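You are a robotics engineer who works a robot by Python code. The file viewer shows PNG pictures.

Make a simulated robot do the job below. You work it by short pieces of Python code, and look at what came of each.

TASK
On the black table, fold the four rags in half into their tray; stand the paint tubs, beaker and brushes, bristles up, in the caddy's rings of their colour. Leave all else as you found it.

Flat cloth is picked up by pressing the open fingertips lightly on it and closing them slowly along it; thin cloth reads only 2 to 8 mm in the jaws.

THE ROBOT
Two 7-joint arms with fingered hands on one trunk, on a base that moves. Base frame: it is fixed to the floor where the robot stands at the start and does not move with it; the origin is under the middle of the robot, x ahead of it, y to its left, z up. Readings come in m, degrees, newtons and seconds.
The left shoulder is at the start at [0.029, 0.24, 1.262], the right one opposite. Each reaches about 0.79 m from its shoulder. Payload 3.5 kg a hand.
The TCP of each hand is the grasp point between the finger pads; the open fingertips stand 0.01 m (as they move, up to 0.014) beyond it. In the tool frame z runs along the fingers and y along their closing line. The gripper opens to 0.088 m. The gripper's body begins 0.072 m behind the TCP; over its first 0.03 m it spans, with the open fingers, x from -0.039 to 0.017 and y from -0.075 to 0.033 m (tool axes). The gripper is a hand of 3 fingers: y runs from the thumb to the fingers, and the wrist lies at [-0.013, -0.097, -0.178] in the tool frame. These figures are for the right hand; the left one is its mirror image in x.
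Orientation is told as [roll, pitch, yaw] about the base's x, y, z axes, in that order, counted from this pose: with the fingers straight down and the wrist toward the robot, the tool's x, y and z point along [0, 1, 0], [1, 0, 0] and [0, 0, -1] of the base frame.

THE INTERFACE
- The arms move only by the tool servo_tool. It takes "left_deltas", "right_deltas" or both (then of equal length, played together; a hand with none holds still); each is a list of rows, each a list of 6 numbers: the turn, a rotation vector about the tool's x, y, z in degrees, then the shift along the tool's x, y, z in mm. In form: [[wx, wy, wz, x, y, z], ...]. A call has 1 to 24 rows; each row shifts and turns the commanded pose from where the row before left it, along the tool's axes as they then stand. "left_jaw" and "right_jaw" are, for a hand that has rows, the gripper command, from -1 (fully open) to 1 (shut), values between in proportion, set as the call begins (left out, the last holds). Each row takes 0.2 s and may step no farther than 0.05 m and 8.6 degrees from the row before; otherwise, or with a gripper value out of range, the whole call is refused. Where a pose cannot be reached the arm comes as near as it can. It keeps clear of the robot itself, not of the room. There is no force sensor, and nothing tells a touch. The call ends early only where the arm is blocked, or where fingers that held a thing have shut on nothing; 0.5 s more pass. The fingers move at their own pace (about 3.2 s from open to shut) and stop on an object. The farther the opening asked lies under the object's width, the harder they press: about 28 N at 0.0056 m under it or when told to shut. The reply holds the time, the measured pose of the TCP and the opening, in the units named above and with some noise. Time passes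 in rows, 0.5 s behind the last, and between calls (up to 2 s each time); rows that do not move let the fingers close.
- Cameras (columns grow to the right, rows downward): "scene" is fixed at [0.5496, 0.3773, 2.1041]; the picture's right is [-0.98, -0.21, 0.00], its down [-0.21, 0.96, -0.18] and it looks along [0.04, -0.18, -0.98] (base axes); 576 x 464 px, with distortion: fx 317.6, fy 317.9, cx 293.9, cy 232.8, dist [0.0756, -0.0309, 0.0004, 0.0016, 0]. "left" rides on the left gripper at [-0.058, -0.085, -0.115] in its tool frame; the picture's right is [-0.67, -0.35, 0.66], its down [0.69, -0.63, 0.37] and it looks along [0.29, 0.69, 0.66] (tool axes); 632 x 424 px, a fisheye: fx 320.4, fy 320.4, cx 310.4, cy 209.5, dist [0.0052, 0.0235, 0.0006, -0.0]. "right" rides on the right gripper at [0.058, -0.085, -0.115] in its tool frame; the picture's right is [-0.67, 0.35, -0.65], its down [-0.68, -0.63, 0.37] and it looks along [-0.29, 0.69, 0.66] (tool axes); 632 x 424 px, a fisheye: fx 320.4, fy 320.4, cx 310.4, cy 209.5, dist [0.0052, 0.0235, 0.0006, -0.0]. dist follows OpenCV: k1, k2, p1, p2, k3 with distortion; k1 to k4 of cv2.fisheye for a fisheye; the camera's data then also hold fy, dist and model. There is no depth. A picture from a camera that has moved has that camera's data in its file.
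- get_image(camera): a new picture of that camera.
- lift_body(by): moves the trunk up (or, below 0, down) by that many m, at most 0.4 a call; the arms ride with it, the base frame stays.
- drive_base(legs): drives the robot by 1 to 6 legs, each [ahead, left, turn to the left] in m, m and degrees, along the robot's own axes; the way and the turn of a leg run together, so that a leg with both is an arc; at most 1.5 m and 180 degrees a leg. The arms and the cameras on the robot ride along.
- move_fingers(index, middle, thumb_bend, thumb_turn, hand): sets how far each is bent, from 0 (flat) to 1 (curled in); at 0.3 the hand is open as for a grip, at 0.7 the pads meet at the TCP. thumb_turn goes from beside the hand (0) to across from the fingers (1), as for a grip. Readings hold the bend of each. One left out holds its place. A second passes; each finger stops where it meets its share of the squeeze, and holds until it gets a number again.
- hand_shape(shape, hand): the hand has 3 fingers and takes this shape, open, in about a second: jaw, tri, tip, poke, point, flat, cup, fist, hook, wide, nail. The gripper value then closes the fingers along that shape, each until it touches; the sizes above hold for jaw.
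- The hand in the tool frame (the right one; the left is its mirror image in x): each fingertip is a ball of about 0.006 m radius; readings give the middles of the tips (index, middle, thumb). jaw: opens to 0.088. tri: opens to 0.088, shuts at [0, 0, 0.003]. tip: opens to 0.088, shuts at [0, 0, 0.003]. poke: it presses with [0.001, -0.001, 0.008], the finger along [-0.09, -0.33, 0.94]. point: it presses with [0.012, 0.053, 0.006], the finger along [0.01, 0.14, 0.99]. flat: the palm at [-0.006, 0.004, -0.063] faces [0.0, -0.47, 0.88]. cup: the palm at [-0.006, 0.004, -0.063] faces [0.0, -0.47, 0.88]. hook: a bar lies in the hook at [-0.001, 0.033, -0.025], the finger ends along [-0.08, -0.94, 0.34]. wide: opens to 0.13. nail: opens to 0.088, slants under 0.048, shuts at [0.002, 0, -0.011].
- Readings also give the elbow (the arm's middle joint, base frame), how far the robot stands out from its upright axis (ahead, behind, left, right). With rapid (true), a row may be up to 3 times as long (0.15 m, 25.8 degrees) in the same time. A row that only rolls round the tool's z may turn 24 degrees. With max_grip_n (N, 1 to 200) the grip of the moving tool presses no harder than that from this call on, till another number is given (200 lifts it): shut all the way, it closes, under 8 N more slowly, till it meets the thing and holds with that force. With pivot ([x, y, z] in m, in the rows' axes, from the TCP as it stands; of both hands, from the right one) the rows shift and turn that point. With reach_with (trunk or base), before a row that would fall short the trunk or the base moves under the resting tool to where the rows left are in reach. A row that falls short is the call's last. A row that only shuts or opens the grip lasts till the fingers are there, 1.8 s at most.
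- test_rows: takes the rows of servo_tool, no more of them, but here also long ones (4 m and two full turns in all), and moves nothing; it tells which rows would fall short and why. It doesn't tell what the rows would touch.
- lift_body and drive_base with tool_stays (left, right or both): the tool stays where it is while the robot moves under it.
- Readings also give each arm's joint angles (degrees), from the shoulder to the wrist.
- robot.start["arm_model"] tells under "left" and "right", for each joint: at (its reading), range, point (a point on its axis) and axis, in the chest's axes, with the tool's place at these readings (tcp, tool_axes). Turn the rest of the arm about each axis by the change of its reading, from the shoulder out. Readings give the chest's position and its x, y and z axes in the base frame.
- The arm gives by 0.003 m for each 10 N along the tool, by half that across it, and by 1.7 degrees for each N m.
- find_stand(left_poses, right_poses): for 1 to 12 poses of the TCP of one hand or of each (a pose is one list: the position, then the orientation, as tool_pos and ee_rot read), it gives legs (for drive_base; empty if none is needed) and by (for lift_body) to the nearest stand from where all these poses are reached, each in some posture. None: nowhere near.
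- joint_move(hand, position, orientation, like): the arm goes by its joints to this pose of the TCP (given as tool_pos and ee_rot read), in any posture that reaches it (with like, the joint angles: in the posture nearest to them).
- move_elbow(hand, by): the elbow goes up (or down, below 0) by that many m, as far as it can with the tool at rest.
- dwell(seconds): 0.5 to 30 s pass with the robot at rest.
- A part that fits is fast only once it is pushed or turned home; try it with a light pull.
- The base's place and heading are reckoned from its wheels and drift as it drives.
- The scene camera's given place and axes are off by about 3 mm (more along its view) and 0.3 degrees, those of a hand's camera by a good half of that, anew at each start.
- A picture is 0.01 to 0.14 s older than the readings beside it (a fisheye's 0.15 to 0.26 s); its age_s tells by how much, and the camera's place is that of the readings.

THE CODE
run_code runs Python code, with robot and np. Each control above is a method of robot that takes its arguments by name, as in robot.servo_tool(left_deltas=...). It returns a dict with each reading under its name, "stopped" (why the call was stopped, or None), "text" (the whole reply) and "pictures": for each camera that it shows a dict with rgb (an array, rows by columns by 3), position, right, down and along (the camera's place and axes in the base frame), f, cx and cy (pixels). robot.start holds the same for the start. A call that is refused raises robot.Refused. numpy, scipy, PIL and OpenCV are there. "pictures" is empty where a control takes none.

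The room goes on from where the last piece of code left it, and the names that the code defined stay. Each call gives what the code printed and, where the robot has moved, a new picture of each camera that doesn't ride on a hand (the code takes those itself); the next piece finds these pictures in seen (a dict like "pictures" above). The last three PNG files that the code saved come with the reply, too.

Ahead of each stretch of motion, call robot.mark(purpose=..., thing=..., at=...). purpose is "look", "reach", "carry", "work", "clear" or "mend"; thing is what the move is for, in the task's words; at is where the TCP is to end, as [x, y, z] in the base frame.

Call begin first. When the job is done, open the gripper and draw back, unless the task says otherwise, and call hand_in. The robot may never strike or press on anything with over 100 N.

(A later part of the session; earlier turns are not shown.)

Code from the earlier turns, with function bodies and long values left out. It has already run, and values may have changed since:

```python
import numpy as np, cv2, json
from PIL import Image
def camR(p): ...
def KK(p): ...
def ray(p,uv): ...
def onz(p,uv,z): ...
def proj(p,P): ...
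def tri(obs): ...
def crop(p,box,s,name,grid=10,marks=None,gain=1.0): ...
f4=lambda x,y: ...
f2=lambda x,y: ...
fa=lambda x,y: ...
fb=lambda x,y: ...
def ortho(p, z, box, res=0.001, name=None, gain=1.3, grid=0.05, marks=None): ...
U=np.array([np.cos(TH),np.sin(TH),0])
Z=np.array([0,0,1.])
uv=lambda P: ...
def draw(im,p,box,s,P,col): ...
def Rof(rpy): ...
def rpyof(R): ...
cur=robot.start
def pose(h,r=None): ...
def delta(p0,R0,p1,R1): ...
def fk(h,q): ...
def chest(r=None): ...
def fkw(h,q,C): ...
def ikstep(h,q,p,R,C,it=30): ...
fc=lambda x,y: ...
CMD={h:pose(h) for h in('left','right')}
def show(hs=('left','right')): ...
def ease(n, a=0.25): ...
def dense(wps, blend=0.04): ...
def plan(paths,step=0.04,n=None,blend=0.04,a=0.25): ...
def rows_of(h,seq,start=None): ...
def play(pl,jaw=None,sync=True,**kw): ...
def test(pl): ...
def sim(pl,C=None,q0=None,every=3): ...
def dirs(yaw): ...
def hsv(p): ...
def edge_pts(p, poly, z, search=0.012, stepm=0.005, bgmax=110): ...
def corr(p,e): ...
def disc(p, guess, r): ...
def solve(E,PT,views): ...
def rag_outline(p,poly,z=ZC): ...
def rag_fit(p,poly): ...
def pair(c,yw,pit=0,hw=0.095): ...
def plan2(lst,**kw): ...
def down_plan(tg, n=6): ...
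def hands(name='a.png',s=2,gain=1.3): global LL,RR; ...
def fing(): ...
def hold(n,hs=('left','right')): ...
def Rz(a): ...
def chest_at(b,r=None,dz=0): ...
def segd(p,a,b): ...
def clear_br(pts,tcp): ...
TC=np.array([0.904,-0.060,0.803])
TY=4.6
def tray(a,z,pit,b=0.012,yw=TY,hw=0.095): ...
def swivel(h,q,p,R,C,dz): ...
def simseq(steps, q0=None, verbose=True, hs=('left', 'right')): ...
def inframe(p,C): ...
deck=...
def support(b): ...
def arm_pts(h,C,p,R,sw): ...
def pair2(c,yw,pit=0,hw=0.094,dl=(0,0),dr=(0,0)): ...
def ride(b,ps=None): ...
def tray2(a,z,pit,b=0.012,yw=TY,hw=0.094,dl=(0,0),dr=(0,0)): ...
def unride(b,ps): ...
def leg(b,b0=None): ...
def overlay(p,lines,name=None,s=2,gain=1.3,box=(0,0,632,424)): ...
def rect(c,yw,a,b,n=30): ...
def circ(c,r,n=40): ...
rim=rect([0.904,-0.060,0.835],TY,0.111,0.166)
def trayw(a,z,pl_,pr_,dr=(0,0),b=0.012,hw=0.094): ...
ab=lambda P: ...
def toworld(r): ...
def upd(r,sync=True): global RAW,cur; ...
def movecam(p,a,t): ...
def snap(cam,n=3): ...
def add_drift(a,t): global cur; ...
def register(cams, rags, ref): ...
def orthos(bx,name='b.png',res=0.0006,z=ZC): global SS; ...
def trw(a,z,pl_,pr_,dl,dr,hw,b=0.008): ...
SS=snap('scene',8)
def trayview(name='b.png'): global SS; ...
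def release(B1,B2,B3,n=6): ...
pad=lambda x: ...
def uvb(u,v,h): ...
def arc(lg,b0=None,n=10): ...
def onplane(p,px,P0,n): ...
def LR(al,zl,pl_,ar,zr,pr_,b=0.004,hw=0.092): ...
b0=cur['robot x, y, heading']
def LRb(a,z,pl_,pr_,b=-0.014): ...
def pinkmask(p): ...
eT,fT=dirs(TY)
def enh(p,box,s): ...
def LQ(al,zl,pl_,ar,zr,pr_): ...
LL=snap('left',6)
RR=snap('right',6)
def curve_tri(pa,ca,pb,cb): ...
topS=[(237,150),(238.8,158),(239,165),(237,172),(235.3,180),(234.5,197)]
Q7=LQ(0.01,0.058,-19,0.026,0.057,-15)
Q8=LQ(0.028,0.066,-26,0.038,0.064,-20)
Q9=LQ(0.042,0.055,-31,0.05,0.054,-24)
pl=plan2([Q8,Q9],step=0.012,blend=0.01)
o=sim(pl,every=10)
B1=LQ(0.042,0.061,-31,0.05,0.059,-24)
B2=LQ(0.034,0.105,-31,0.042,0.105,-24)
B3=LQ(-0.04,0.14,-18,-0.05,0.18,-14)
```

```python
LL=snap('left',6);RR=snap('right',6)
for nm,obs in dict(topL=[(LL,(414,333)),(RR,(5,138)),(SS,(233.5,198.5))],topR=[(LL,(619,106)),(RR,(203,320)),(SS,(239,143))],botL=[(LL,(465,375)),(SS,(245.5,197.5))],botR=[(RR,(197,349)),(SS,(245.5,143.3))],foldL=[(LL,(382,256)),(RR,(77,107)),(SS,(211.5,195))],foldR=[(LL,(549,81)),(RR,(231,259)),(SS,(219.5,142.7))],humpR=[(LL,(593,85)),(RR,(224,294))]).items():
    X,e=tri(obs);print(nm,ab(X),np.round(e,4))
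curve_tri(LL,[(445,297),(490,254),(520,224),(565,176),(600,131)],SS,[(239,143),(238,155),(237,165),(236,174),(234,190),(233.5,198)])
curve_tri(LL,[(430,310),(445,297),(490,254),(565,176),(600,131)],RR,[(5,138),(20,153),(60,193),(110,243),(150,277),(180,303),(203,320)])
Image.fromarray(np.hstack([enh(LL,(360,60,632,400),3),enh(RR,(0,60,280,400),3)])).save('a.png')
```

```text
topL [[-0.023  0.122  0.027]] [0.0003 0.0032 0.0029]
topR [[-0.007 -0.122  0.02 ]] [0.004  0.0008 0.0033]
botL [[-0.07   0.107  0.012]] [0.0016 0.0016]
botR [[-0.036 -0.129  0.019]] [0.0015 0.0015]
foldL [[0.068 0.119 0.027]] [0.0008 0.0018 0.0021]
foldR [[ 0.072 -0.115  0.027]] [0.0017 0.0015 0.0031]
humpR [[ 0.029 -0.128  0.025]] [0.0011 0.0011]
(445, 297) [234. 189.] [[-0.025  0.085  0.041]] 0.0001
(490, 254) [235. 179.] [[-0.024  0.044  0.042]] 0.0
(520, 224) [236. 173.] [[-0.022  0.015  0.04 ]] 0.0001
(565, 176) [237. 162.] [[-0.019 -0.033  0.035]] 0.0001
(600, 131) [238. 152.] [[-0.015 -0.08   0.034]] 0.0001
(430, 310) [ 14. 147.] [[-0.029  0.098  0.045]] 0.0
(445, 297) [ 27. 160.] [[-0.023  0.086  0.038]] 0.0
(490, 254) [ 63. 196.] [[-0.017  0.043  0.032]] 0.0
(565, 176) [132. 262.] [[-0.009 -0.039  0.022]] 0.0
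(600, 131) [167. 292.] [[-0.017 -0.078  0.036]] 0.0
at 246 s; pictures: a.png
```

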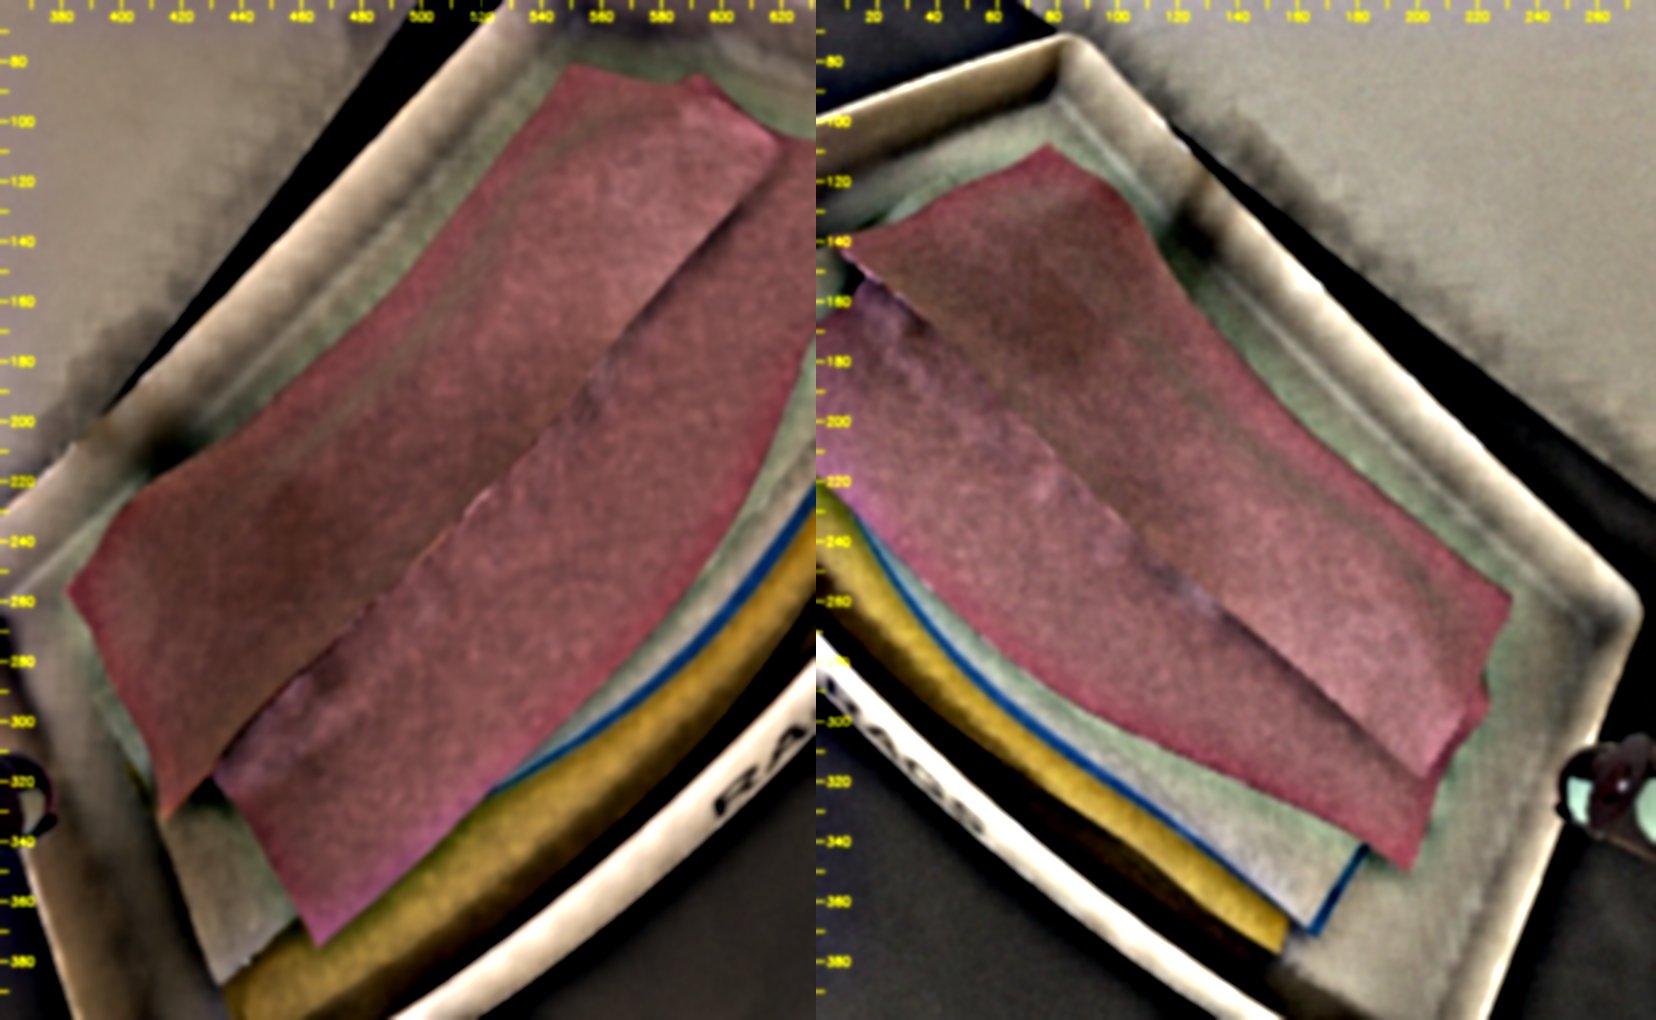

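```python
def LS(al,zl,ar,zr,pl_=-14,pr_=-9): return {'left':(TC+al*eT+0.088*fT+zl*Z,Rof([0,pl_,TY])),'right':(TC+ar*eT-0.088*fT+zr*Z,Rof([0,pr_,TY]))}
robot.mark(purpose='mend',thing='pink rag (stroke the top layer onto the edge)',at=[float(x) for x in TC+np.array([-0.025,0,0.024])])
S0=LS(0.0,0.066,0.008,0.062)
pl=plan2([S0],n=9);o=sim(pl,every=8)
play(pl,jaw=1);fing()
S1=LS(-0.001,0.032,0.007,0.03);S2=LS(-0.034,0.023,-0.017,0.022)
pl1=down_plan(S1,n=3);sv=dict(CMD);CMD.update(S1);pl2=plan2([S2],n=6);CMD.update(sv)
pl={h:pl1[h]+pl2[h] for h in pl1};o=sim(pl,every=4);print(clear_br(o['right'][2][1],S1['right'][0]))
play(pl);fing();hands()
```

```text
left 0 tcp [0.858 0.04  0.939] elb [0.496 0.227 1.038] v 0.073 q [ 89.  31. -55.  68.  53. -78.  79.] err 0.0002
left 8 tcp [0.897 0.028 0.869] elb [0.503 0.159 1.028] v 0.005 q [ 91.  18. -59.  40.  51. -60.  66.] err 0.0000
right 0 tcp [ 0.865 -0.159  0.977] elb [ 0.521 -0.358  1.217] v -0.494 q [ 126.   47. -119.   76.   85.  -45.   87.] err 0.0001
right 8 tcp [ 0.919 -0.147  0.865] elb [ 0.552 -0.297  1.106] v -0.445 q [ 107.   30. -113.   43.   97.  -39.   62.] err 0.0000
left meas-cmd mm [ 0.2575  0.0835 -0.6   ] deg [-0.1  0.1  0. ]
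right meas-cmd mm [ 1.0683 -1.6251  1.2   ] deg [ 0.  -0.2 -0.1]
L [[-0.0054, 0.0027, 0.0042], [0.0085, 0.0009, 0.0029], [-0.0004, -0.0044, 0.0016]] [0.7, 0.72, 0.7, 1.0] 0.0 
R [[0.0056, 0.002, 0.0029], [-0.0088, 0.0018, 0.0026], [0.0003, -0.0052, 0.0025]] [0.7, 0.71, 0.7, 1.0] 0.0
left 0 tcp [0.896 0.028 0.85 ] elb [0.501 0.155 1.019] v 0.003 q [ 90.  17. -58.  38.  49. -58.  66.] err 0.0000
left 4 tcp [0.886 0.027 0.832] elb [0.498 0.167 1.006] v 0.015 q [ 87.  19. -59.  43.  46. -59.  70.] err 0.0000
left 8 tcp [0.863 0.025 0.826] elb [0.492 0.193 0.992] v 0.042 q [ 83.  23. -59.  55.  45. -66.  77.] err 0.0000
right 0 tcp [ 0.918 -0.147  0.847] elb [ 0.553 -0.296  1.093] v -0.444 q [ 105.   29. -111.   42.   94.  -38.   63.] err 0.0000
right 4 tcp [ 0.911 -0.148  0.831] elb [ 0.553 -0.3    1.092] v -0.448 q [ 105.   30. -114.   45.   90.  -36.   69.] err 0.0000
right 8 tcp [ 0.894 -0.149  0.825] elb [ 0.553 -0.312  1.107] v -0.459 q [ 107.   33. -118.   54.   83.  -36.   80.] err 0.0001
0.04412065394039749
left meas-cmd mm [-0.352   0.1102 -0.3   ] deg [-0.1  0.1  0. ]
right meas-cmd mm [ 0.1877 -1.5201  1.4   ] deg [ 0.  -0.2 -0.2]
L [[-0.0055, 0.0033, 0.0035], [0.0103, 0.0024, 0.0031], [0.0013, -0.0031, 0.0021]] [0.7, 0.71, 0.7, 1.0] 0.0 
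R [[0.006, 0.0012, 0.0029], [-0.0109, 0.0024, 0.003], [-0.0006, -0.0046, 0.0011]] [0.7, 0.71, 0.69, 1.0] 0.0
at 251 s; pictures: scene, a.png
```

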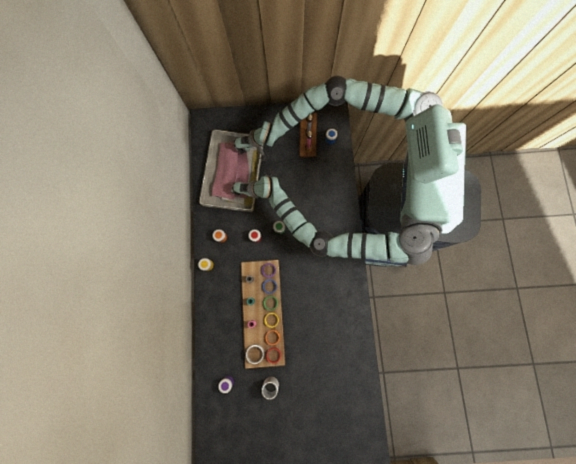

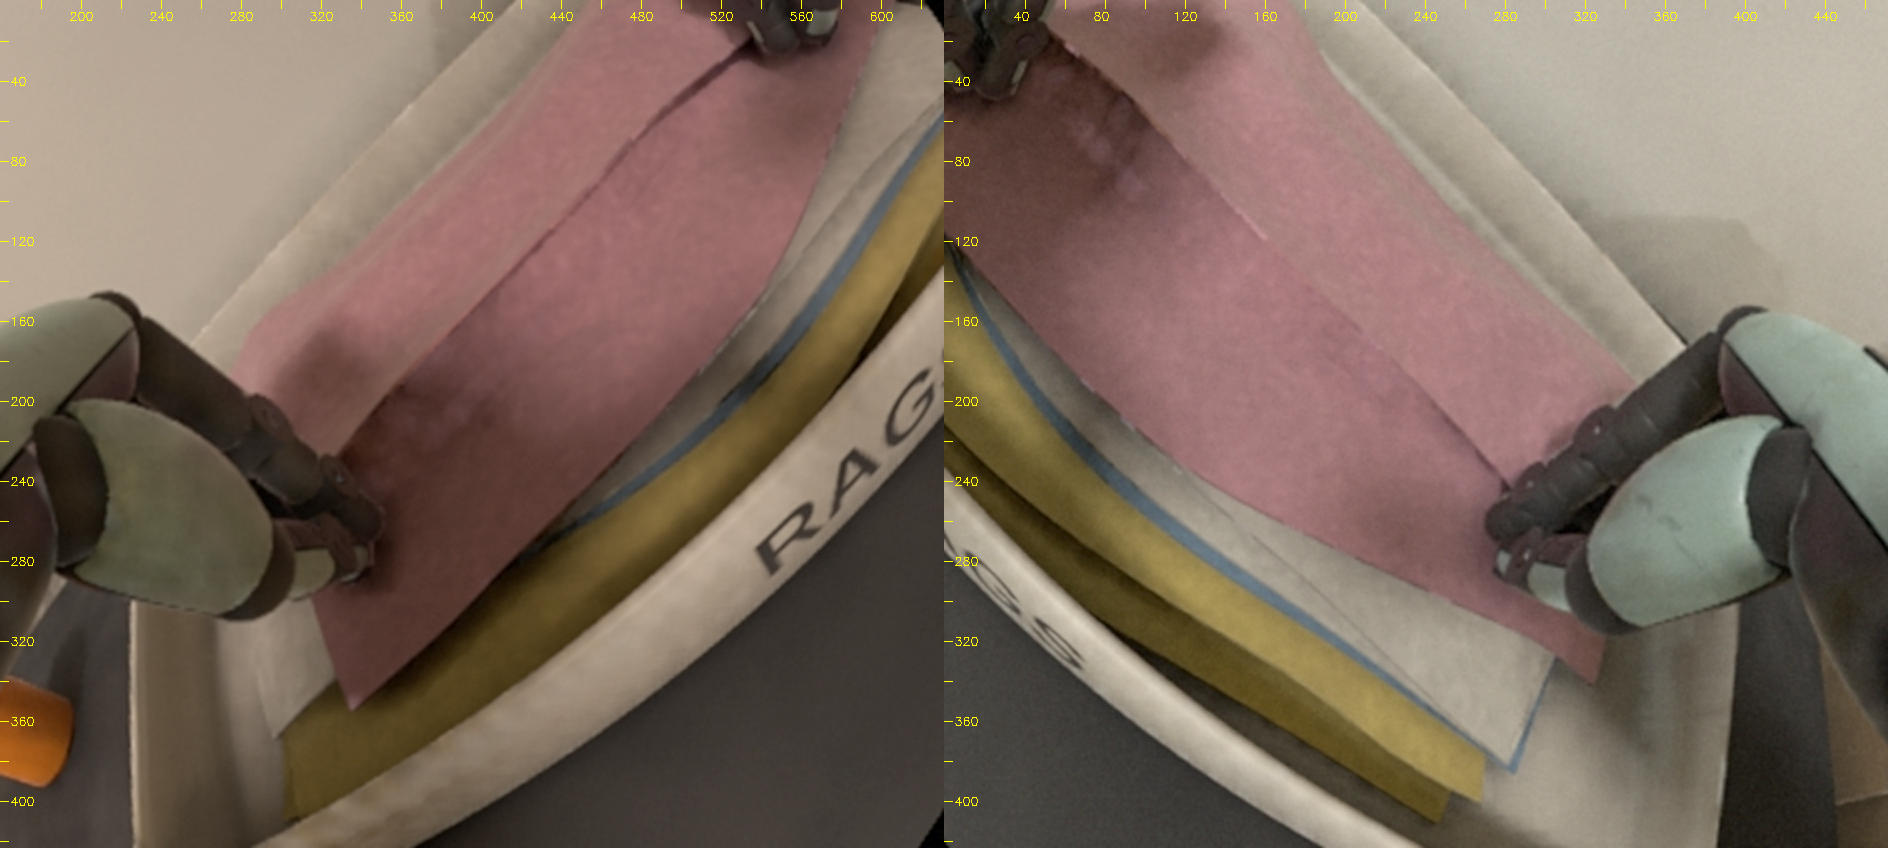

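```python
trayview();LL=snap('left',6);RR=snap('right',6)
Image.fromarray(np.hstack([enh(LL,(260,0,600,300),3),enh(RR,(20,0,360,300),3)])).save('a.png')
for p,pxs in [(LL,[(335,222),(355,198),(390,165),(440,110),(490,57),(530,25)]),(RR,[(65,22),(100,55),(160,120),(230,185),(280,240)])]:
    for px in pxs: print(px,[ (z,ab(np.array(onz(p,px,0.803+z)).reshape(-1,3)[0])[0][:2].round(3)) for z in (0.02,0.03,0.04)])
```

```text
(335, 222) [(0.02, array([-0.01 ,  0.076])), (0.03, array([-0.024,  0.071])), (0.04, array([-0.038,  0.067]))]
(355, 198) [(0.02, array([-0.007,  0.06 ])), (0.03, array([-0.022,  0.057])), (0.04, array([-0.036,  0.054]))]
(390, 165) [(0.02, array([-0.008,  0.035])), (0.03, array([-0.023,  0.035])), (0.04, array([-0.037,  0.035]))]
(440, 110) [(0.02, array([-0.005, -0.003])), (0.03, array([-0.02 ,  0.001])), (0.04, array([-0.035,  0.005]))]
(490, 57) [(0.02, array([-0.004, -0.045])), (0.03, array([-0.019, -0.036])), (0.04, array([-0.034, -0.028]))]
(530, 25) [(0.02, array([-0.011, -0.074])), (0.03, array([-0.025, -0.062])), (0.04, array([-0.039, -0.051]))]
(65, 22) [(0.02, array([-0.007,  0.086])), (0.03, array([-0.017,  0.075])), (0.04, array([-0.028,  0.065]))]
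(100, 55) [(0.02, array([-0.004,  0.057])), (0.03, array([-0.015,  0.049])), (0.04, array([-0.026,  0.041]))]
(160, 120) [(0.02, array([-0.005,  0.008])), (0.03, array([-0.016,  0.004])), (0.04, array([-0.027,  0.001]))]
(230, 185) [(0.02, array([-0.002, -0.04 ])), (0.03, array([-0.013, -0.039])), (0.04, array([-0.024, -0.038]))]
(280, 240) [(0.02, array([-0.006, -0.078])), (0.03, array([-0.016, -0.073])), (0.04, array([-0.027, -0.069]))]
at 251 s; pictures: b.png
```

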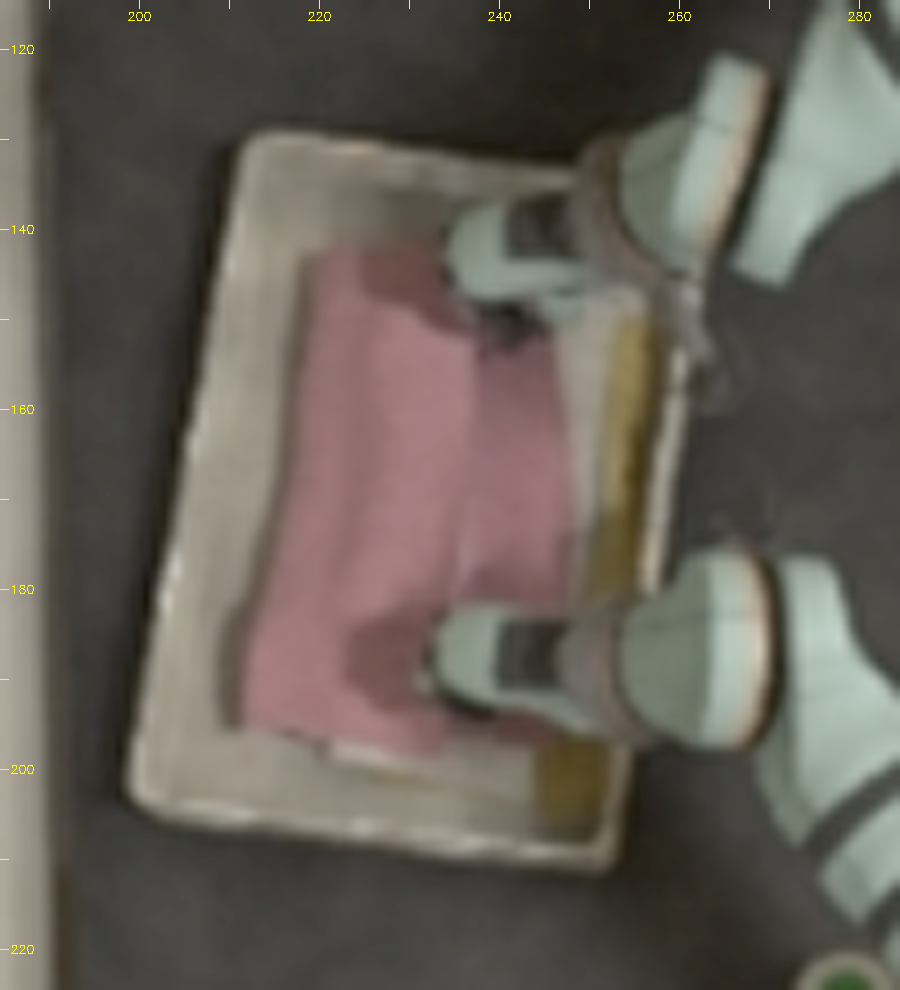

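```python
def LT(at,zt,pit,half,b=0.092,yw=TY):
    # pose with the thumb ball at (at,zt)
    R=Rof([0,pit,yw]);return (TC+at*eT+b*fT+zt*Z-R@np.array([0,-half,0.002]),R)
robot.mark(purpose='mend',thing='pink rag (pinch the top edge)',at=[float(x) for x in LT(-0.02,0.021,-30,0.031)[0]])
RH=(TC-0.03*eT-0.085*fT+0.17*Z,Rof([0,-14,TY]))
up={'left':(TC-0.041*eT+0.089*fT+0.055*Z,Rof([0,-18,TY])),'right':(TC-0.024*eT-0.088*fT+0.07*Z,Rof([0,-10,TY]))}
play(plan2([up],n=3))
E0=LT(-0.041,0.03,-30,0.031);E1=LT(-0.036,0.0205,-30,0.031)
pl=plan({'left':[(up['left'][0]+0.015*eT+0.004*Z,Rof([0,-27,TY])),E0,E1],'right':[RH]},n=9,blend=0.01);o=sim(pl,every=8)
play(pl,jaw={'left':-0.1,'right':-0.5});fing();hands()
```

```text
left meas-cmd mm [ 0.7056 -0.5252 -0.9   ] deg [0.3 0.1 0. ]
right meas-cmd mm [ 0.7652 -1.7587  0.5   ] deg [ 0.2  0.  -0. ]
left 0 tcp [0.857 0.026 0.858] elb [0.49  0.213 0.997] v 0.061 q [ 83.  27. -59.  65.  42. -70.  83.] err 0.0001
left 8 tcp [0.887 0.031 0.841] elb [0.486 0.202 0.981] v 0.052 q [ 81.  24. -63.  58.  21. -57.  91.] err 0.0001
right 0 tcp [ 0.887 -0.15   0.878] elb [ 0.546 -0.324  1.151] v -0.469 q [ 114.   37. -120.   62.   85.  -38.   83.] err 0.0000
right 8 tcp [ 0.881 -0.147  0.973] elb [ 0.528 -0.339  1.206] v -0.478 q [ 124.   42. -119.   69.   88.  -43.   83.] err 0.0000
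left meas-cmd mm [ 0.1988 -0.8894 -0.9321] deg [0.3 0.  0.1]
right meas-cmd mm [ 0.3865 -2.1678  0.4   ] deg [-0.2  0.1 -0. ]
L [[-0.0048, 0.0299, 0.0045], [0.0085, 0.0302, 0.0045], [0.0003, -0.0315, 0.0021]] [0.48, 0.48, 0.5, 1.0] 0.0478 
R [[0.005, 0.0384, 0.0046], [-0.0093, 0.039, 0.0043], [-0.0003, -0.0403, 0.0023]] [0.4, 0.4, 0.41, 0.99] 0.0656
at 255 s; pictures: scene, a.png
```

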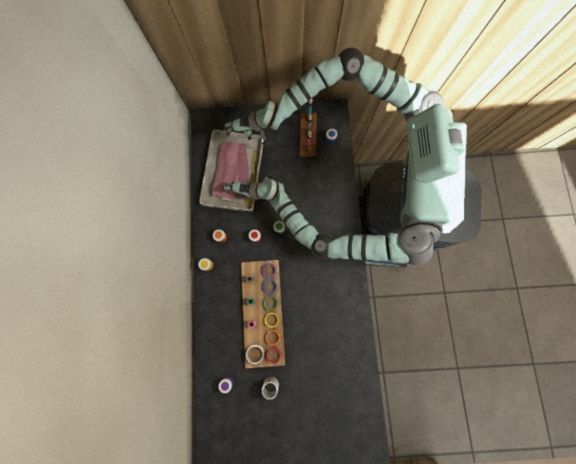

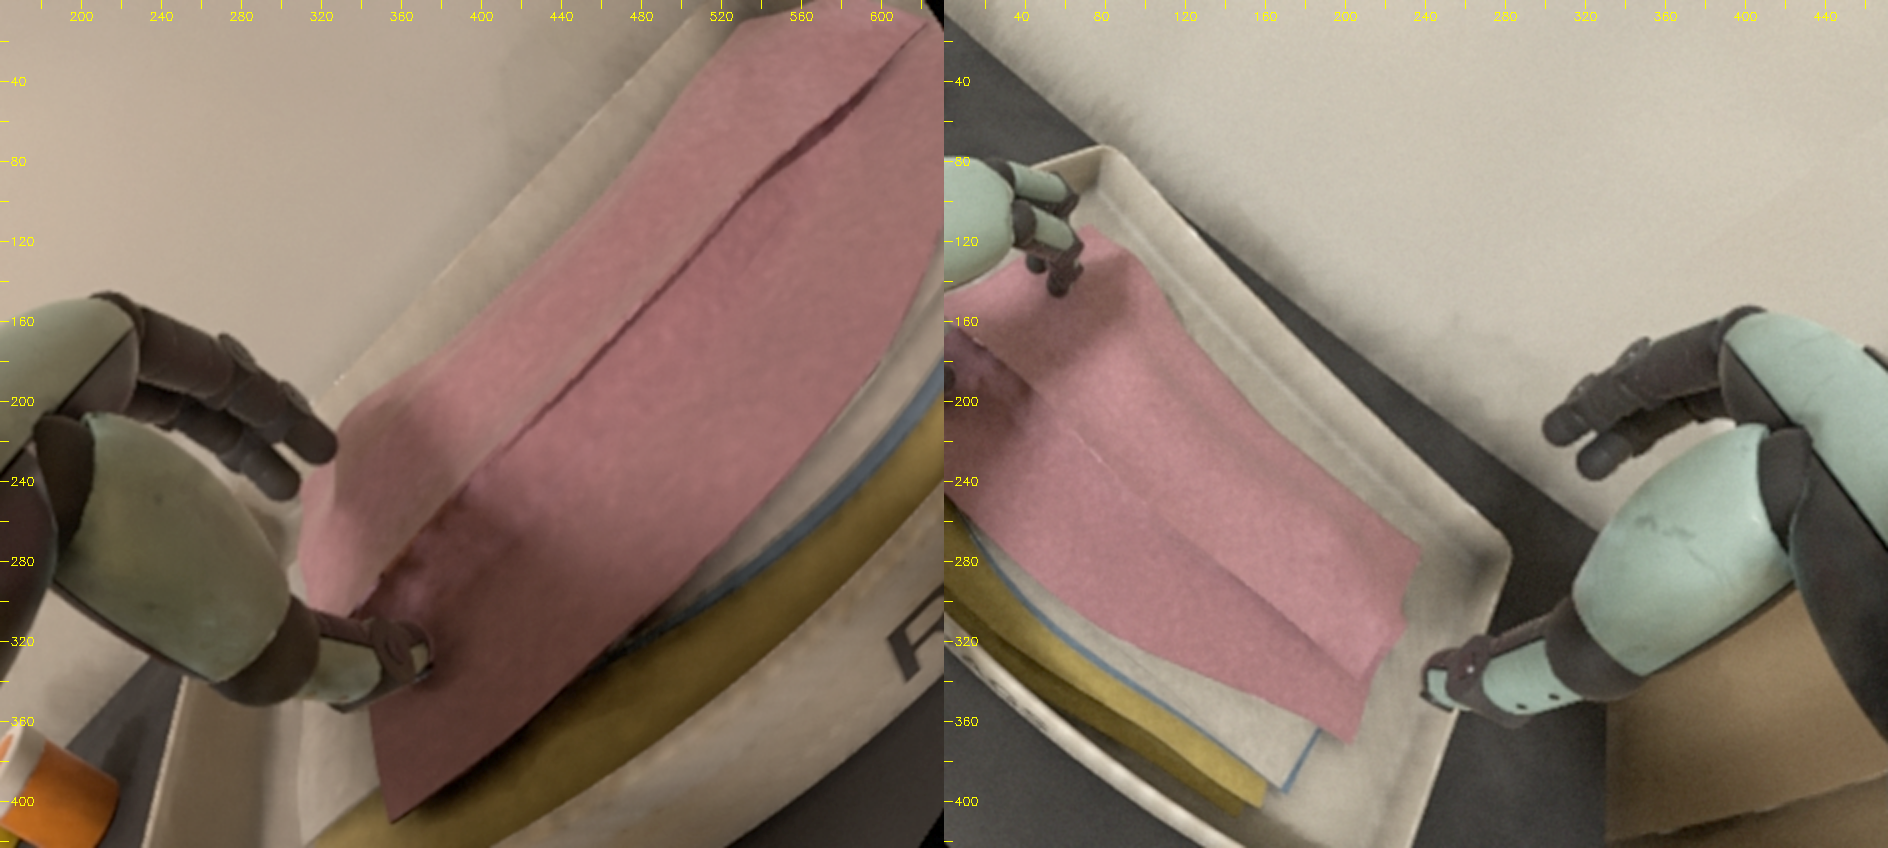

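```python
LL=snap('left',8);RR=snap('right',8)
curve_tri(LL,[(340,300),(352,284),(370,264),(400,233),(440,193),(500,131),(560,71)],RR,[(0,160),(18,171),(43,194),(75,226),(100,251),(140,283),(180,315),(209,341)])
for nm,obs in dict(botL=[(LL,(355,411)),(SS,(245.5,197.5))]).items():
    X,e=tri(obs);print(nm,ab(X),np.round(e,4))
Image.fromarray(np.hstack([crop(LL,(290,180,470,360),5,None,gain=1.3,grid=10),crop(RR,(0,100,150,280),5,None,gain=1.2,grid=10)])).save('a.png')
```

```text
(340, 300) [ 15. 169.] [[-0.015  0.099  0.02 ]] 0.0001
(352, 284) [ 23. 176.] [[-0.014  0.089  0.022]] 0.0
(370, 264) [ 33. 185.] [[-0.013  0.076  0.024]] 0.0
(400, 233) [ 50. 201.] [[-0.011  0.056  0.024]] 0.0001
(440, 193) [ 71. 222.] [[-0.01   0.031  0.024]] 0.0001
(500, 131) [106. 256.] [[-0.01  -0.009  0.024]] 0.0002
(560, 71) [154. 294.] [[-0.002 -0.06   0.017]] 0.0003
botL [[-0.07   0.106  0.009]] [0.0013 0.0013]
at 255 s; pictures: a.png
```

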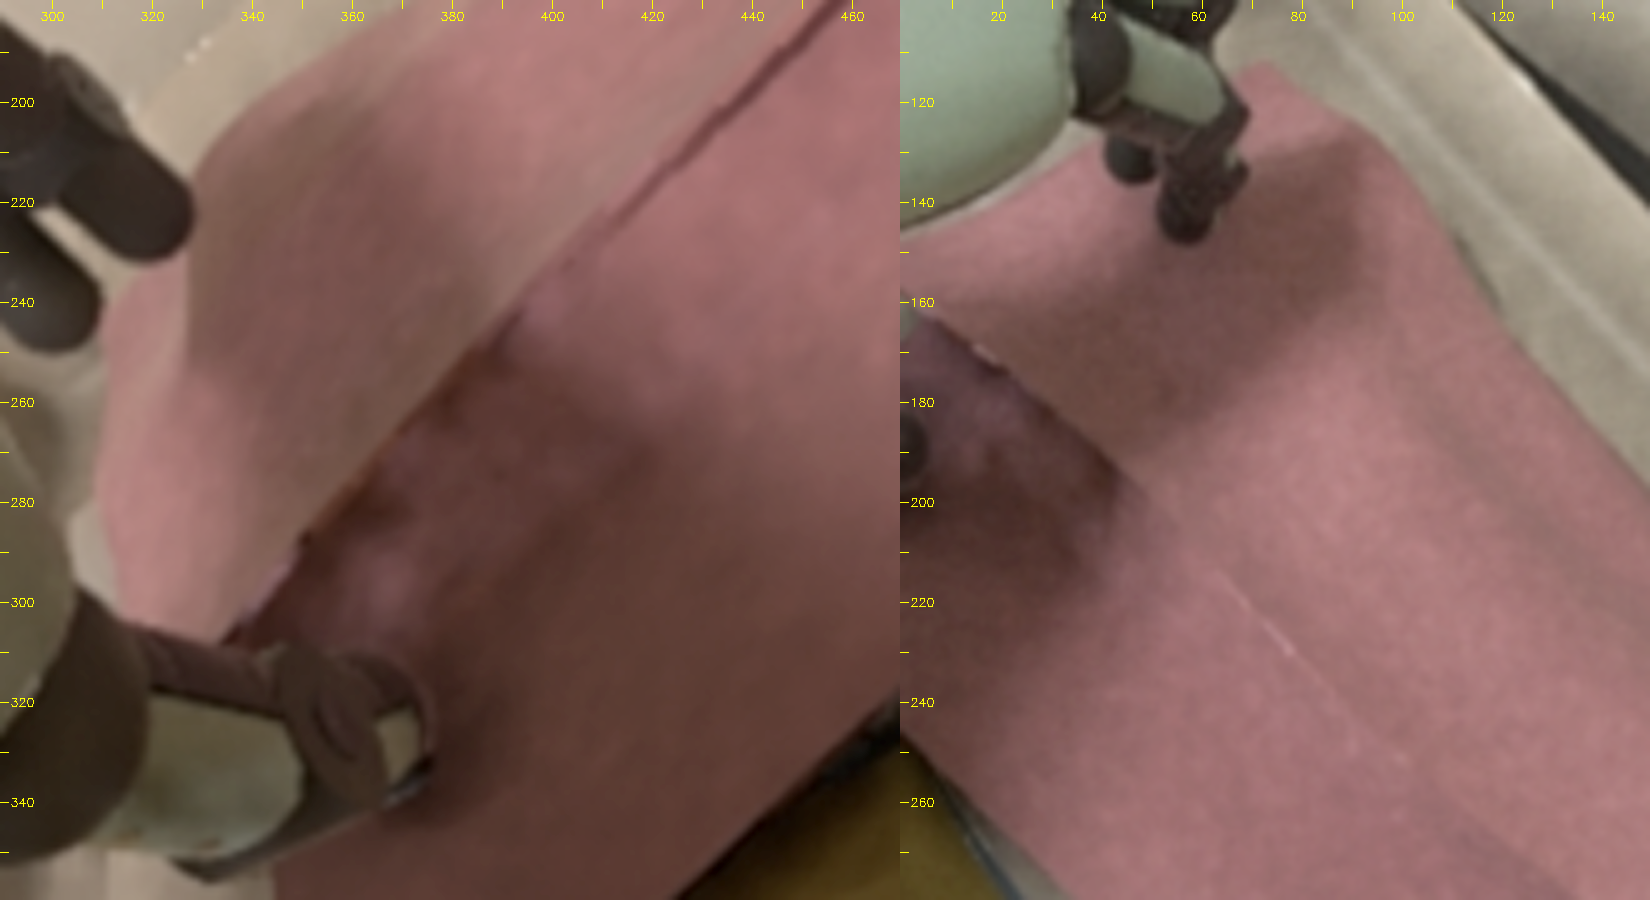

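```python
print(np.round(deck,3));print(b0,uv(np.array([b0[0],b0[1],0])))
for th in (5.3,0,-3,-6,-10,-15):
    b=[b0[0],b0[1],th];C=chest_at(np.array(b));sh=fkw('left',np.array(cur['left_joint angles']),C)[2][1];print(th,'sup %.3f'%support(b),'shL',sh.round(3),'dist %.3f'%np.linalg.norm((TC+0.06*eT+0.095*fT-sh)[:2]))
curve_tri(LL,[(313,300),(309,270),(310,243),(328,213),(345,195),(380,180)],RR,[(-20,153),(0,147),(35,132),(70,113),(95,128),(115,165)])
SS=snap('scene',10);crop(SS,(330,130,500,290),6,'a.png',gain=2.2,grid=10)
tg=(TC+0.06*eT+0.095*fT+0.024*Z,Rof([0,-10,0]))
print(robot.find_stand(left_poses=[[*map(float,tg[0]),0,-10,0]]))
```

```text
[[ 0.21  -0.063]
 [ 0.209  0.032]
 [ 0.2    0.115]
 [ 0.186  0.145]
 [ 0.147  0.162]
 [ 0.187 -0.118]]
[0.1225, -0.0887, np.float64(5.34)] [ 0.0914 -0.1205]
5.3 sup 0.311 shL [0.204 0.156 1.081] dist 0.761
0 sup 0.317 shL [0.226 0.147 1.081] dist 0.738
-3 sup 0.319 shL [0.238 0.141 1.081] dist 0.725
-6 sup 0.321 shL [0.25  0.135 1.081] dist 0.713
-10 sup 0.323 shL [0.265 0.126 1.081] dist 0.696
-15 sup 0.326 shL [0.283 0.112 1.081] dist 0.677
(313, 300) [ 24. 137.] [[0.017 0.125 0.014]] 0.0
(309, 270) [ 44. 127.] [[0.035 0.12  0.023]] 0.0001
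(310, 243) [ 72. 114.] [[0.07  0.119 0.024]] 0.0
(328, 213) [ 91. 126.] [[0.074 0.094 0.029]] 0.0001
(345, 195) [101. 139.] [[0.07  0.076 0.031]] 0.0002
(380, 180) [114. 163.] [[0.071 0.051 0.02 ]] 0.0002
{'stopped': None, 'text': 'legs: [[0.15, -0.075, 0.0], [0.0, 0.0, -15.0]]\nby: 0.0', 'legs': [[0.15, -0.075, 0.0], [0.0, 0.0, -15.0]], 'by': 0.0, 'pictures': {}}
at 255 s; pictures: scene, a.png
```

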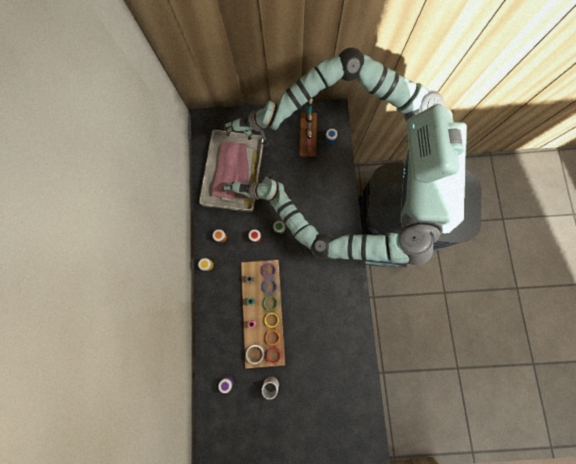

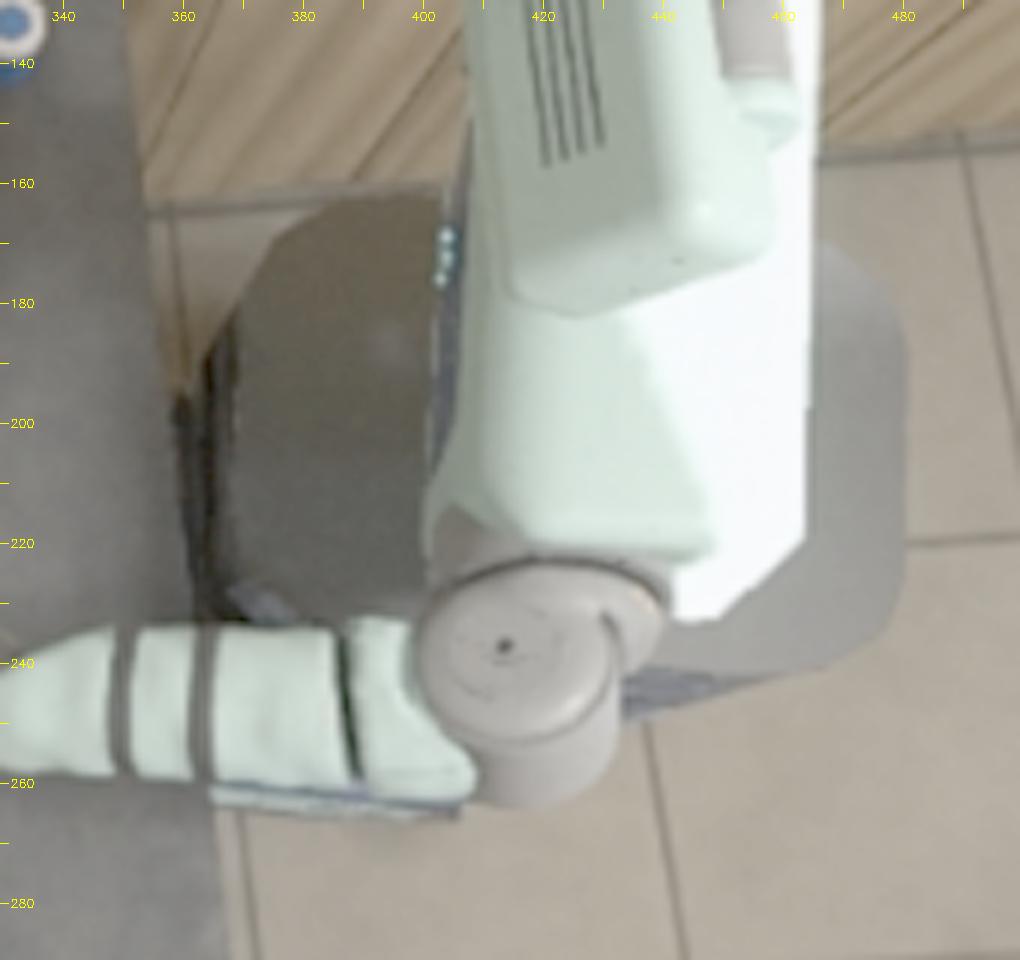

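```python
BU=[b0[0]-0.0155*U[0],b0[1]-0.0155*U[1],-14.0]
print([round(support(b),3) for b in arc(leg(BU))],leg(BU))
LH=(TC+0.025*eT+0.094*fT+0.078*Z,Rof([0,-23,2]))
RH2=(np.array([0.79,-0.14,0.995]),Rof([0,-16,6]))
FP=(TC+0.062*eT+0.094*fT+0.022*Z,Rof([0,-10,2]))
q=simseq([('up',b0,{'left':LH,'right':RH2}),('turn',BU,{'left':LH,'right':RH2}),('pinch',BU,{'left':FP,'right':RH2})])
C=chest_at(np.array(BU));q0=q['left']
for nm,P,p_,yw_ in [('green',(0.659,0.139,0.95),-5,5),('green',(0.659,0.139,0.84),-5,5),('gring',(0.629,0.44,0.9),-5,25),('rring',(0.574,0.624,0.851),-5,35),('orange',(0.887,0.2235,0.838),-5,12),('yellow',(0.912,0.348,0.838),-10,20)]:
    p0=fkw('left',q0,C);F=dense([(p0[0],p0[1]),(np.array(P),Rof([0,p_,yw_]))])[0]
    for t in np.linspace(0,1,14): q0,e=ikstep('left',q0,*F(t),C)
    pts=fkw('left',q0,C)[2];print(nm,'err %.4f'%e,q0.round(0),'sw %.3f'%np.linalg.norm(pts[5]-pts[1]),pts[3].round(3))
print([j['range'] for j in robot.start['arm_model']['left']['joints']] if 'joints' in robot.start['arm_model']['left'] else robot.start['arm_model']['left'])
```

```text
[np.float64(0.312), np.float64(0.312), np.float64(0.312), np.float64(0.312), np.float64(0.312), np.float64(0.312), np.float64(0.311), np.float64(0.31), np.float64(0.31), np.float64(0.31)] [-0.0145, -0.0056, -19.34]
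up l elb [0.502 0.162 1.029] wr [0.762 0.043 1.007] q [ 91.  19. -62.  38.  42. -48.  67.] brush 0.201 err 0.000 minz 0.986 minv 0.009
up r elb [ 0.494 -0.378  1.258] wr [ 0.65  -0.168  1.139] q [ 134.   52. -121.   98.   74.  -52.  108.] brush 0.112 err 0.000 minz 1.214 minv -0.506
turn l elb [0.539 0.223 1.019] wr [0.762 0.043 1.007] q [ 74.  55. -56.  72.  42. -62.  83.] brush 0.232 err 0.000 minz 1.017 minv 0.021
turn r elb [ 0.435 -0.345  1.208] wr [ 0.65  -0.168  1.139] q [ 129.   20. -109.   64.   90.  -45.   82.] brush 0.112 err 0.000 minz 1.208 minv -0.500
pinch l elb [0.56  0.135 1.02 ] wr [0.832 0.047 0.983] q [ 82.  39. -58.  34.  62. -51.  52.] brush 0.237 err 0.000 minz 1.019 minv -0.034
pinch r elb [ 0.435 -0.345  1.208] wr [ 0.65  -0.168  1.139] q [ 129.   20. -109.   64.   90.  -45.   82.] brush 0.112 err 0.000 minz 1.208 minv -0.456
green err 0.0000 [ 64. 105. -48. 133.  84. -80. 101.] sw 0.288 [0.386 0.377 1.158]
green err 0.0001 [ 52.  96. -56. 131.  59. -74. 110.] sw 0.295 [0.41  0.375 1.107]
gring err 0.0001 [ 33. 133. -67. 108.  70. -15.  80.] sw 0.392 [0.306 0.354 1.252]
rring err 0.0001 [-13. 121. -56.  72.  54.  20.  93.] sw 0.509 [0.36  0.372 1.193]
orange err 0.2314 [-60. 147.   1.  66.  24.   5. 161.] sw 0.525 [0.479 0.265 1.174]
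yellow err 0.2052 [-66. 147.  19.  33.  -2.  19. 171.] sw 0.580 [0.486 0.262 1.158]
{'at': [22.68, -7.56, 4.2, 129.91, 48.0, -144.98, 53.74], 'range': [[-66.0, 170.0], [-23.0, 147.0], [-147.0, 147.0], [2.0, 144.0], [-164.0, 164.0], [-164.0, 164.0], [-172.0, 172.0]], 'point': [[0.0389, 0.1747, 0.0009], [0.0466, 0.2416, 0.0023], [0.0783, 0.2278, -0.0811], [0.1792, 0.1942, -0.2654], [0.249, 0.1961, -0.1997], [0.3442, 0.2091, -0.0306], [0.3789, 0.2091, -0.0732]], 'axis': [[0.0002, -0.9557, -0.2942], [0.9223, -0.1135, 0.3693], [-0.351, 0.1536, 0.9237], [-0.0937, -0.9873, 0.1286], [-0.4895, -0.0668, -0.8695], [-0.857, -0.5126, -0.0534], [-0.6325, 0.001, 0.7745]], 'slides': [False, False, False, False, False, False, False], 'tcp': [0.4479, 0.1962, -0.2045], 'tool_axes': [[-0.0004, 1.0, -0.0016], [0.9992, 0.0004, 0.039], [0.039, -0.0016, -0.9992]]}
at 255 s; pictures: none, as the robot has not moved
```

```python
robot.mark(purpose='mend',thing='pink rag (take the fold and ease the top layer back)',at=[float(x) for x in FP[0]])
LU=(CMD['left'][0]+0.03*Z-0.004*eT,CMD['left'][1])
play(plan({'left':[LU,LH],'right':[RH2]},step=0.03,blend=0.02),jaw={'left':0.1})
upd(robot.drive_base(legs=[leg(BU)],tool_stays='both'));show();hands();trayview()
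for h in CMD: print(h,ab(CMD[h][0]))
```

```text
left meas-cmd mm [-0.0808 -0.7022  0.2   ] deg [ 0.3 -0.2  0.2]
right meas-cmd mm [-0.1 -2.5  0.4] deg [0.2 0.1 0.1]
left [0.9188, 0.0396, 0.8809] [0.0, -23.1, 2.44] gap 0.0381 elb [0.533, 0.228, 1.021] q [74.1, 55.9, -55.5, 73.9, 42.8, -62.6, 83.4]
right [0.79, -0.1382, 0.9956] [-0.3, -16.0, 6.34] gap 0.0656 elb [0.43, -0.344, 1.211] q [129.8, 20.7, -109.7, 64.6, 90.1, -45.1, 81.9]
t 260.0 base [0.1085, -0.0933, np.float64(-13.56)] chest [0.1503, -0.1037, 1.076] pitch 13.5 [-0.158, 0.296] [0.8, 0.26, 0.48, 0.3]
left [[0.023 0.098 0.078]]
right [[-0.12  -0.069  0.193]]
at 260 s; pictures: scene, a.png, b.png
```

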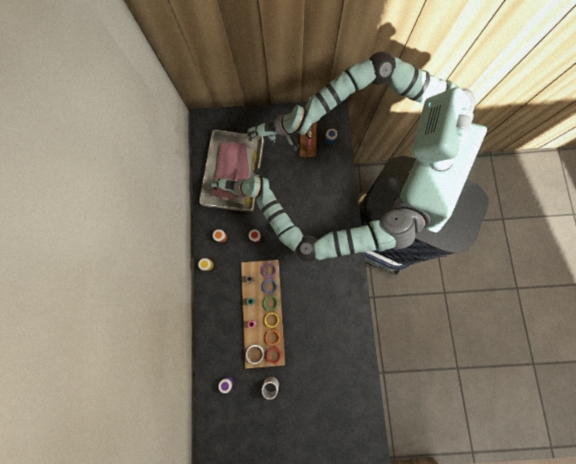

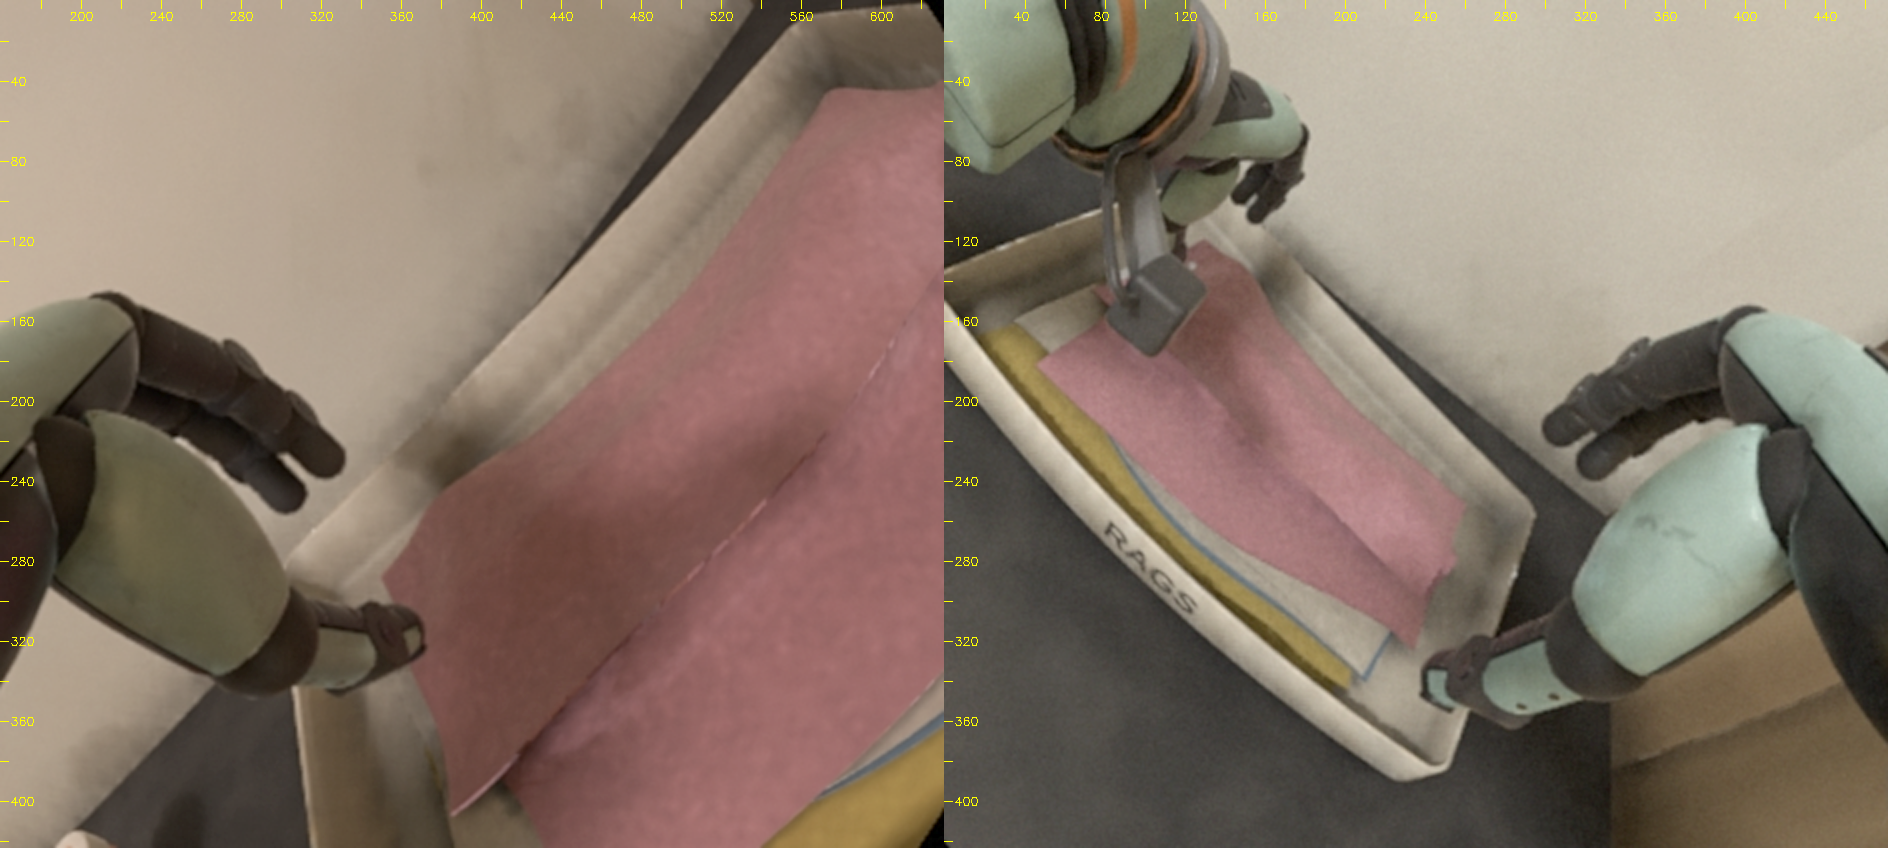

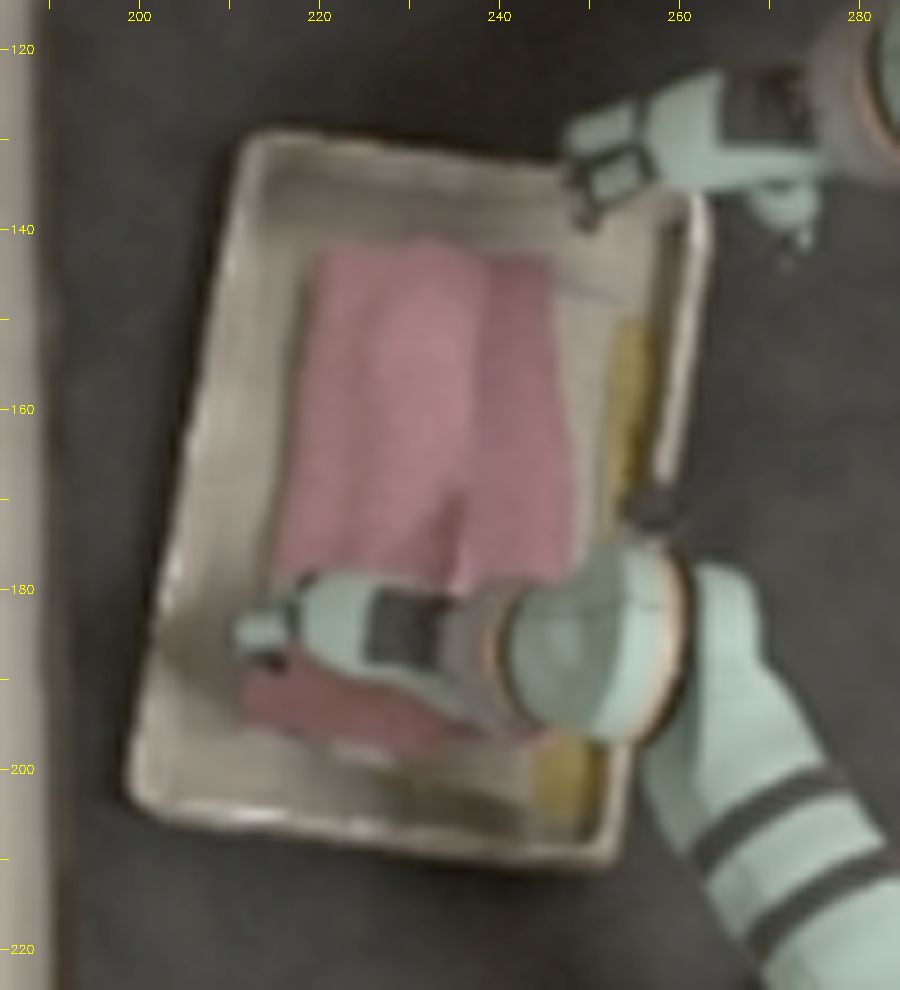

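```python
X,e=tri([(LL,(351,288)),(RR,(129,119))]);print(ab(X),e)
X,e=tri([(LL,(385,407)),(RR,(73,143))]);print('topL',ab(X),e)
Image.fromarray(np.hstack([overlay(LL,[rim],box=(160,0,632,424)),overlay(RR,[rim],box=(0,0,472,424))])).save('b.png')
dx=ab(tri([(LL,(351,288)),(RR,(129,119))])[0])[0]-np.array([0.069,0.119,0.025]);print(dx)
FP=(TC+(0.063+np.clip(dx[0],-0.004,0.004))*eT+0.094*fT+0.021*Z,Rof([0,-10,2]))
FA=(FP[0]+0.04*Z-0.002*eT,Rof([0,-12,2]))
pl=plan({'left':[FA,FP]},step=0.018,blend=0.02);o=sim(pl,every=10)
play(pl,jaw=0.25);fing();hands()
```

```text
[[0.08  0.125 0.017]] [0.0001611883235287019, 0.00016118832352868143]
topL [[-0.024  0.121  0.026]] [0.0007649765628380302, 0.0007649765628381881]
[ 0.011  0.006 -0.008]
left 0 tcp [0.924 0.04  0.879] elb [0.541 0.222 1.019] v 0.055 q [ 75.  54. -56.  71.  45. -62.  81.] err 0.0000
left 6 tcp [0.963 0.039 0.824] elb [0.562 0.123 1.02 ] v -0.046 q [ 84.  37. -57.  29.  63. -49.  48.] err 0.0000
left meas-cmd mm [ 1.5545 -0.0705  0.8   ] deg [ 0.2  0.  -0. ]
L [[-0.0051, 0.0225, 0.0033], [0.0088, 0.0226, 0.0033], [-0.0006, -0.0237, 0.0022]] [0.55, 0.55, 0.55, 1.0] 0.0335 
R [[0.005, 0.0384, 0.0046], [-0.0093, 0.039, 0.0043], [-0.0003, -0.0403, 0.0023]] [0.4, 0.4, 0.41, 0.99] 0.0656
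at 262 s; pictures: scene, b.png, a.png
```

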